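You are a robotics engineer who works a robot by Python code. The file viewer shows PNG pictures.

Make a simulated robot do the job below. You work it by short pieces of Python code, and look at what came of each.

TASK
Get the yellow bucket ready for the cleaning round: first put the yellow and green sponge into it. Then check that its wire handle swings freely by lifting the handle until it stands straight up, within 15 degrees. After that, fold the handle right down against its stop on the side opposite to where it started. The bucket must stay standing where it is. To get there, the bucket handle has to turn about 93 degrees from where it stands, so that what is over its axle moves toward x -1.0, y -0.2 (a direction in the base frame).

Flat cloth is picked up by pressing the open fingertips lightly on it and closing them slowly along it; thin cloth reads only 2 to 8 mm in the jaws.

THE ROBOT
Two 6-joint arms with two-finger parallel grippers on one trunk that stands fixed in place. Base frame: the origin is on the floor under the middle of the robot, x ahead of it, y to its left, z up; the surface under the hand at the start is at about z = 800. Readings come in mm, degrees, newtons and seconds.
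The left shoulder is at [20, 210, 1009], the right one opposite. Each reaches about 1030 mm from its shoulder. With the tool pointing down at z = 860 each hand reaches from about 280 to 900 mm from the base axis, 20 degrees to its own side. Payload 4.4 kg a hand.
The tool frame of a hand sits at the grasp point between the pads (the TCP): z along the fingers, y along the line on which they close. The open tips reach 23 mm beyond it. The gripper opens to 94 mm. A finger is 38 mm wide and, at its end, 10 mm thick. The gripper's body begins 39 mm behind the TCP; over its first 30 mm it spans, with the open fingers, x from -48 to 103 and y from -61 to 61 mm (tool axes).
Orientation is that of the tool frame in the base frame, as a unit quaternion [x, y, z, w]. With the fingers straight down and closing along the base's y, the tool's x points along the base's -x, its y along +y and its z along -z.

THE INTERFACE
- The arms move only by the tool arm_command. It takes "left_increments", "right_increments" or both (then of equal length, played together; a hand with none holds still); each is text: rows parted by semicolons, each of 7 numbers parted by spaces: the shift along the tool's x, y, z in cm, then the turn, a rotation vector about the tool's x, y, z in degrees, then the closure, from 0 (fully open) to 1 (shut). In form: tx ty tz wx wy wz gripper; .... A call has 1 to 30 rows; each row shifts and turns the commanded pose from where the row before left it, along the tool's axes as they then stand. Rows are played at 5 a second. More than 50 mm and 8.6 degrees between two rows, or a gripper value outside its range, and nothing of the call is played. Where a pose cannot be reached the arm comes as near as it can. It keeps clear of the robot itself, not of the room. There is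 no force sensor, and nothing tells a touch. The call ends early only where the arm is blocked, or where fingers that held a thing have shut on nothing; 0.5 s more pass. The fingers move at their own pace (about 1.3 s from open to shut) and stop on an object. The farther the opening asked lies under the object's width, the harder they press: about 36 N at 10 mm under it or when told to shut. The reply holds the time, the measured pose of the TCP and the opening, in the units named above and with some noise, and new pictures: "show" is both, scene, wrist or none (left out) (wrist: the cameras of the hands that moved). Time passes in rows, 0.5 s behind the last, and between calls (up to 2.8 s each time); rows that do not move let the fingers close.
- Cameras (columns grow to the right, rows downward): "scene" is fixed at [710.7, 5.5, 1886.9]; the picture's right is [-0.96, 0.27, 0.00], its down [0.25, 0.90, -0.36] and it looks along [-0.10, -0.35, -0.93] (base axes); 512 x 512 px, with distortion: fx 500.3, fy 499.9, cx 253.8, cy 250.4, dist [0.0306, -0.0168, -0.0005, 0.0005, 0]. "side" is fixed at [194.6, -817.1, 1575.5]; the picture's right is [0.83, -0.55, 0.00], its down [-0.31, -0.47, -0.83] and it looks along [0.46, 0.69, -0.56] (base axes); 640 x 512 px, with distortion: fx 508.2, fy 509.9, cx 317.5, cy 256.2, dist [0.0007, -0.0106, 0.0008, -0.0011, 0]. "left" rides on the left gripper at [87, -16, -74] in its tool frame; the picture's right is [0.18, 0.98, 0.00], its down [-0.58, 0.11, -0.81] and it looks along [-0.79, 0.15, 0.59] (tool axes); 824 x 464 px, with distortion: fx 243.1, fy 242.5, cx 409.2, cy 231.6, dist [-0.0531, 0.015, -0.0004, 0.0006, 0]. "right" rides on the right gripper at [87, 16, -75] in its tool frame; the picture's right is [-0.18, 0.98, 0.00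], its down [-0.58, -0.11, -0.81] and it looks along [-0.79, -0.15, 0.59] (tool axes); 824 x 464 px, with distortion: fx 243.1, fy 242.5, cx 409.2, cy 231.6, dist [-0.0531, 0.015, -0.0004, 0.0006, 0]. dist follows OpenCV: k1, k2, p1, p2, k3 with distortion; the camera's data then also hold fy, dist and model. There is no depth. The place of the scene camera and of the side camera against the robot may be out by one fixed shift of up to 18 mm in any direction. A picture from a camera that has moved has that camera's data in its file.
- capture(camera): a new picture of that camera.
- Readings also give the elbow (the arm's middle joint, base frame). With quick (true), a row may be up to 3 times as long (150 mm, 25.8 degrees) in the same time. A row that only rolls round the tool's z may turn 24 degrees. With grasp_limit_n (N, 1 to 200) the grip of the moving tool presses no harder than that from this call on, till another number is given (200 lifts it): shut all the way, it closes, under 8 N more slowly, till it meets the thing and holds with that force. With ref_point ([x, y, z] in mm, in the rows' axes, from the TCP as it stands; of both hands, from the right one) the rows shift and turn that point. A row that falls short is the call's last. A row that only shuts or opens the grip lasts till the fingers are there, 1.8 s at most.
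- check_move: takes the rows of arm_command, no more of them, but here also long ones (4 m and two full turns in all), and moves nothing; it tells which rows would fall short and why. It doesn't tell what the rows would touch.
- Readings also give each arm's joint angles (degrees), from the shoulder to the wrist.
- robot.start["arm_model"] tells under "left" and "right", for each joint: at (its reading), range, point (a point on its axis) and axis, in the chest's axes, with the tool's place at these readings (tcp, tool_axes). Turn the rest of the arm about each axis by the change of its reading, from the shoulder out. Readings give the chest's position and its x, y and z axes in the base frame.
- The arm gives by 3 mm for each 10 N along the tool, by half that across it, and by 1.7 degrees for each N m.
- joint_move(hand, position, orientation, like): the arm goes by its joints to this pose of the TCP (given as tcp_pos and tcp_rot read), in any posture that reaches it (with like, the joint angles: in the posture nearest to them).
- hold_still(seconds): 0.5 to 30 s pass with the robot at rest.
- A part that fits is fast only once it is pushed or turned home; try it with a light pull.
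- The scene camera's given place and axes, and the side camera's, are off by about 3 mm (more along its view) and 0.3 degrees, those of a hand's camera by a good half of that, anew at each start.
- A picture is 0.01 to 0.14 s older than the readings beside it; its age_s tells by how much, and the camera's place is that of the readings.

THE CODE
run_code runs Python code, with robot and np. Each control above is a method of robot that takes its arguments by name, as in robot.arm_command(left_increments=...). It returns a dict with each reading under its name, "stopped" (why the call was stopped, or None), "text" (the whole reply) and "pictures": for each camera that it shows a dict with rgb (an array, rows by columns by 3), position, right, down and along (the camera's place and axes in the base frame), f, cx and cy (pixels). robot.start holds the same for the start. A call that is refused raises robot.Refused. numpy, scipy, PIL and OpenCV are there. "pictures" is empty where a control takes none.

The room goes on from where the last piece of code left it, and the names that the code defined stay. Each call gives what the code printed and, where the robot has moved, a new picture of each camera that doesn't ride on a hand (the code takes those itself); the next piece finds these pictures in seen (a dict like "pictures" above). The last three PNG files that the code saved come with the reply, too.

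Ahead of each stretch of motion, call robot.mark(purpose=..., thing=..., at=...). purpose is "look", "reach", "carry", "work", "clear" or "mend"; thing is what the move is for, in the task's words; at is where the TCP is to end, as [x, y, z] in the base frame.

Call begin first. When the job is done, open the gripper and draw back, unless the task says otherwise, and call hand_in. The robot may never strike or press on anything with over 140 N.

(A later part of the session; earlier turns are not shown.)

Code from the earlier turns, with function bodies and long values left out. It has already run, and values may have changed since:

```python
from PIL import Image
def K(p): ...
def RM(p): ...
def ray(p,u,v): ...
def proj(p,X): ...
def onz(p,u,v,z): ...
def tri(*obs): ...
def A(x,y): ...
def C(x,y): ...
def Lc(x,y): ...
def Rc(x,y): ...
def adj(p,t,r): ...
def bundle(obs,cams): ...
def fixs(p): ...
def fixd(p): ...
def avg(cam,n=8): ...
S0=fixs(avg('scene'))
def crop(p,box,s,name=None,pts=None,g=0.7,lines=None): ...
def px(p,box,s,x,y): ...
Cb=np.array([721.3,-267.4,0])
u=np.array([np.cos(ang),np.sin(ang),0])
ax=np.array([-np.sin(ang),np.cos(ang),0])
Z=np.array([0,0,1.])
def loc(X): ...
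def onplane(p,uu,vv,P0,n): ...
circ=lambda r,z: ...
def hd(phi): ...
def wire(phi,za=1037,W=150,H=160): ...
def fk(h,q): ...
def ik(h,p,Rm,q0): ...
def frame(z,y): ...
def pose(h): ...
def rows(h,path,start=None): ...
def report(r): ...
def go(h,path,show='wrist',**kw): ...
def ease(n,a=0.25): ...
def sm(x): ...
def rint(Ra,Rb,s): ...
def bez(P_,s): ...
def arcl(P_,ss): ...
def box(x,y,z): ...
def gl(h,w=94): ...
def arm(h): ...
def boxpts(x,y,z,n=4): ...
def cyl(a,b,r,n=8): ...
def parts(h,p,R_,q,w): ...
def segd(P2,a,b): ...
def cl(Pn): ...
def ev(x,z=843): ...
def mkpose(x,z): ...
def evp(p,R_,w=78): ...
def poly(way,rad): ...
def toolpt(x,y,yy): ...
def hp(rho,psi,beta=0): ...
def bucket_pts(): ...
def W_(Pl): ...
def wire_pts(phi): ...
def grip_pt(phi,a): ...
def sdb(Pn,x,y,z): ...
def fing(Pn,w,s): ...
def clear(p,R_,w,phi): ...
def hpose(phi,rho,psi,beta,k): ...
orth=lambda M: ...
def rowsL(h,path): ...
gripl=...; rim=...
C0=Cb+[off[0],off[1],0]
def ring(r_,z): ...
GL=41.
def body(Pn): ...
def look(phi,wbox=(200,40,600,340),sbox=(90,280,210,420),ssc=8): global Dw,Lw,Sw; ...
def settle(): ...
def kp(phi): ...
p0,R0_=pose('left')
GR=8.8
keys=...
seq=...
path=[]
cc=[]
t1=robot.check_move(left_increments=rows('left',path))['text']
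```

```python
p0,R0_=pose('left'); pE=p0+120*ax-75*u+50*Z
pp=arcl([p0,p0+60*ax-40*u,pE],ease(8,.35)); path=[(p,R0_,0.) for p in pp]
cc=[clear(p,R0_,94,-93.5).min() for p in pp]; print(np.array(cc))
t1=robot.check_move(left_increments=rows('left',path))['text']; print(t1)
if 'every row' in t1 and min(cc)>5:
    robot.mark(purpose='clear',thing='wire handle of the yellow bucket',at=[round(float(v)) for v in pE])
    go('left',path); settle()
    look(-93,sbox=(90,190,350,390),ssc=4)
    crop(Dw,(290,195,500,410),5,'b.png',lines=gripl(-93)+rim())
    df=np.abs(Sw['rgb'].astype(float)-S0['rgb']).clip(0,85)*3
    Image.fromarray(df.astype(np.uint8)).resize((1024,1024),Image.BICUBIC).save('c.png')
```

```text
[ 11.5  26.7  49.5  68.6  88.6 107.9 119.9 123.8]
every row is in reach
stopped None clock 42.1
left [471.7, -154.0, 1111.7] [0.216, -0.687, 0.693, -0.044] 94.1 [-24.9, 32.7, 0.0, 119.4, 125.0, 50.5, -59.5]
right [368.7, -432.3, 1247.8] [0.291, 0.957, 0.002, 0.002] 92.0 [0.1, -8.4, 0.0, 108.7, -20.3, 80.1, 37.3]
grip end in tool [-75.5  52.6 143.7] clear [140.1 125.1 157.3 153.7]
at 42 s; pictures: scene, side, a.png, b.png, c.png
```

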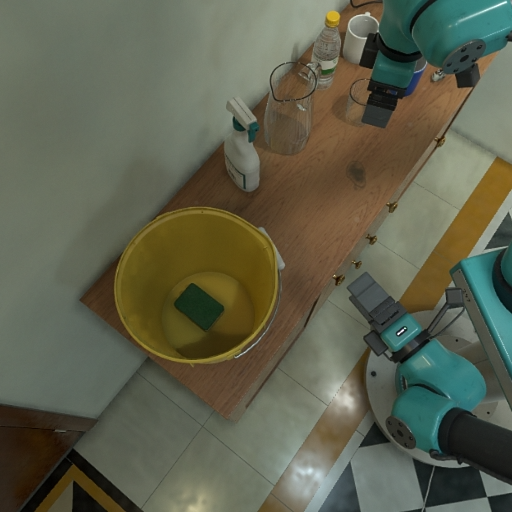

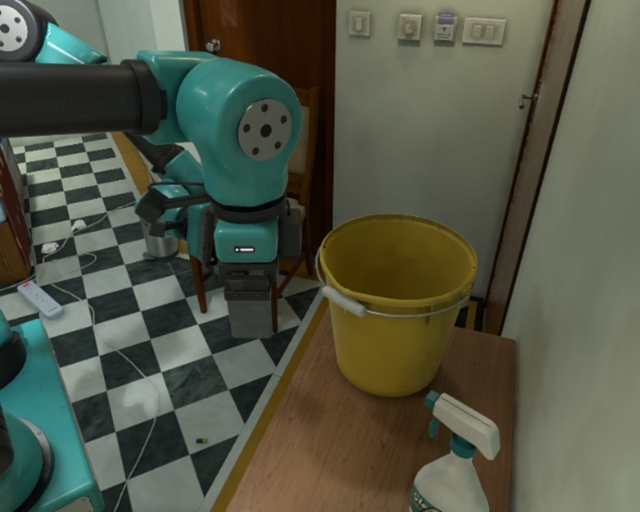

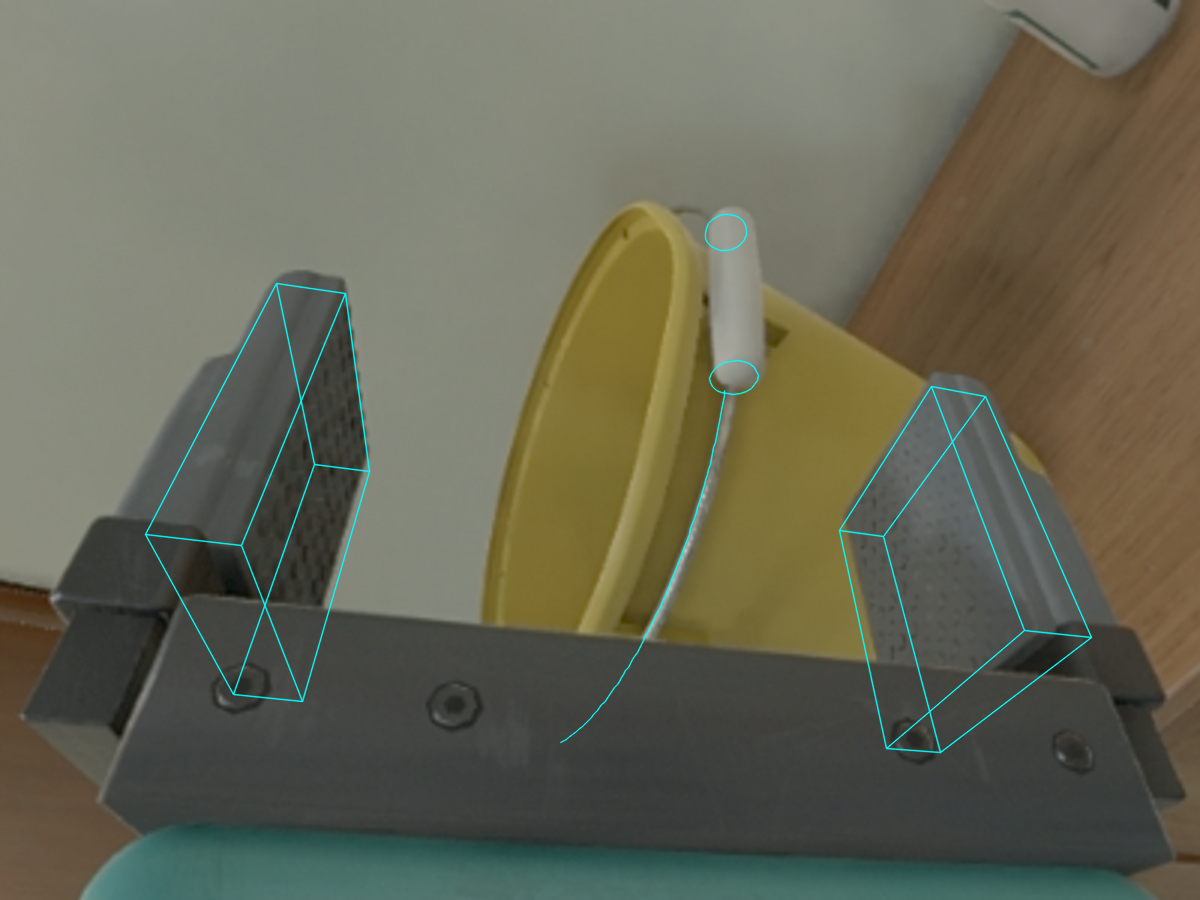

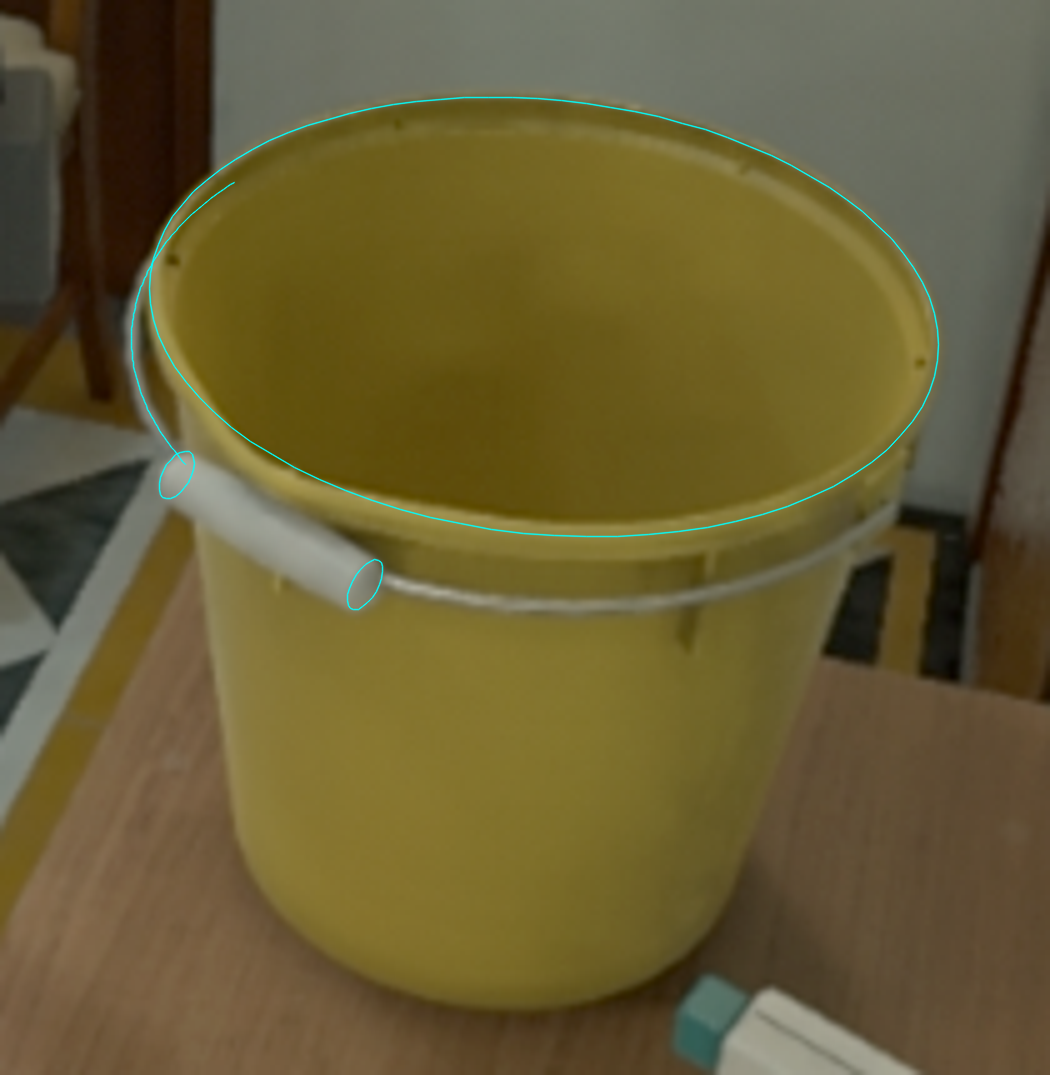

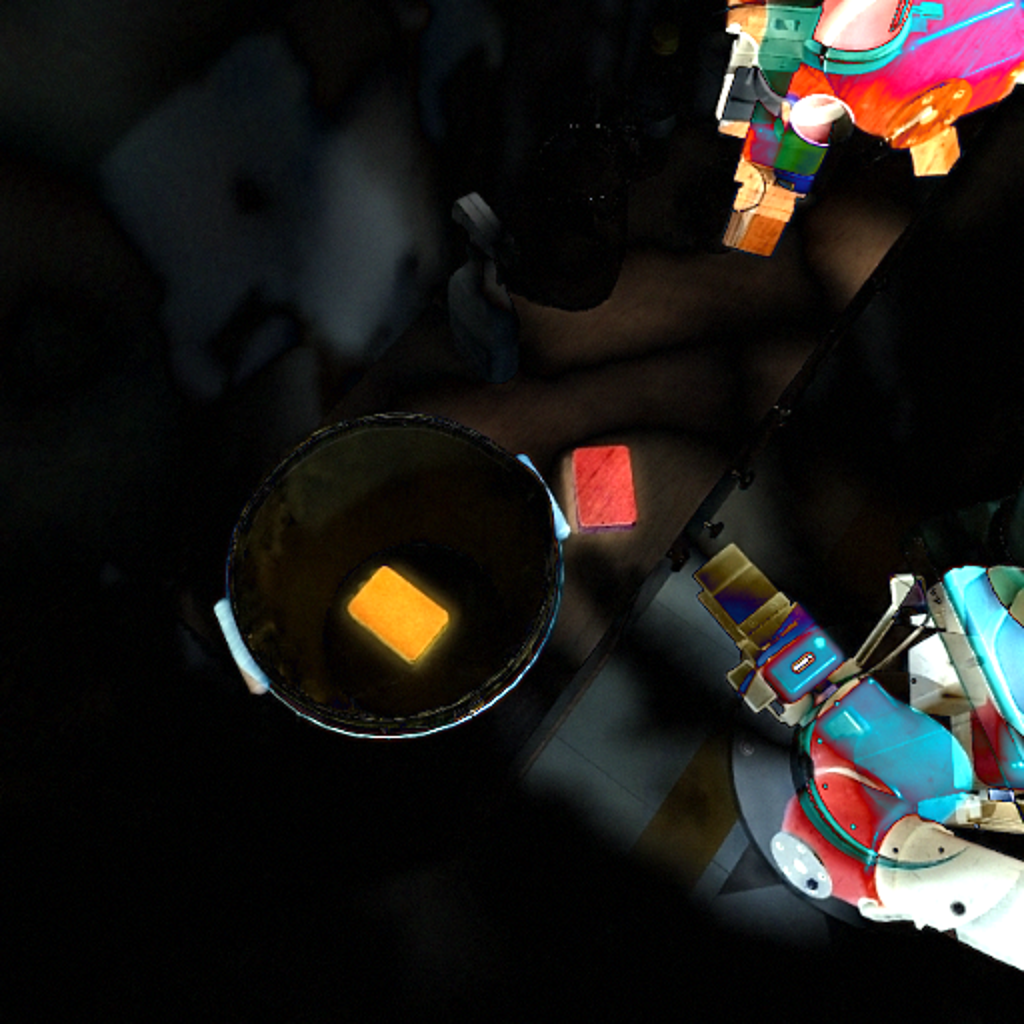

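Request:
hand_in()

```text
Handed in.
```

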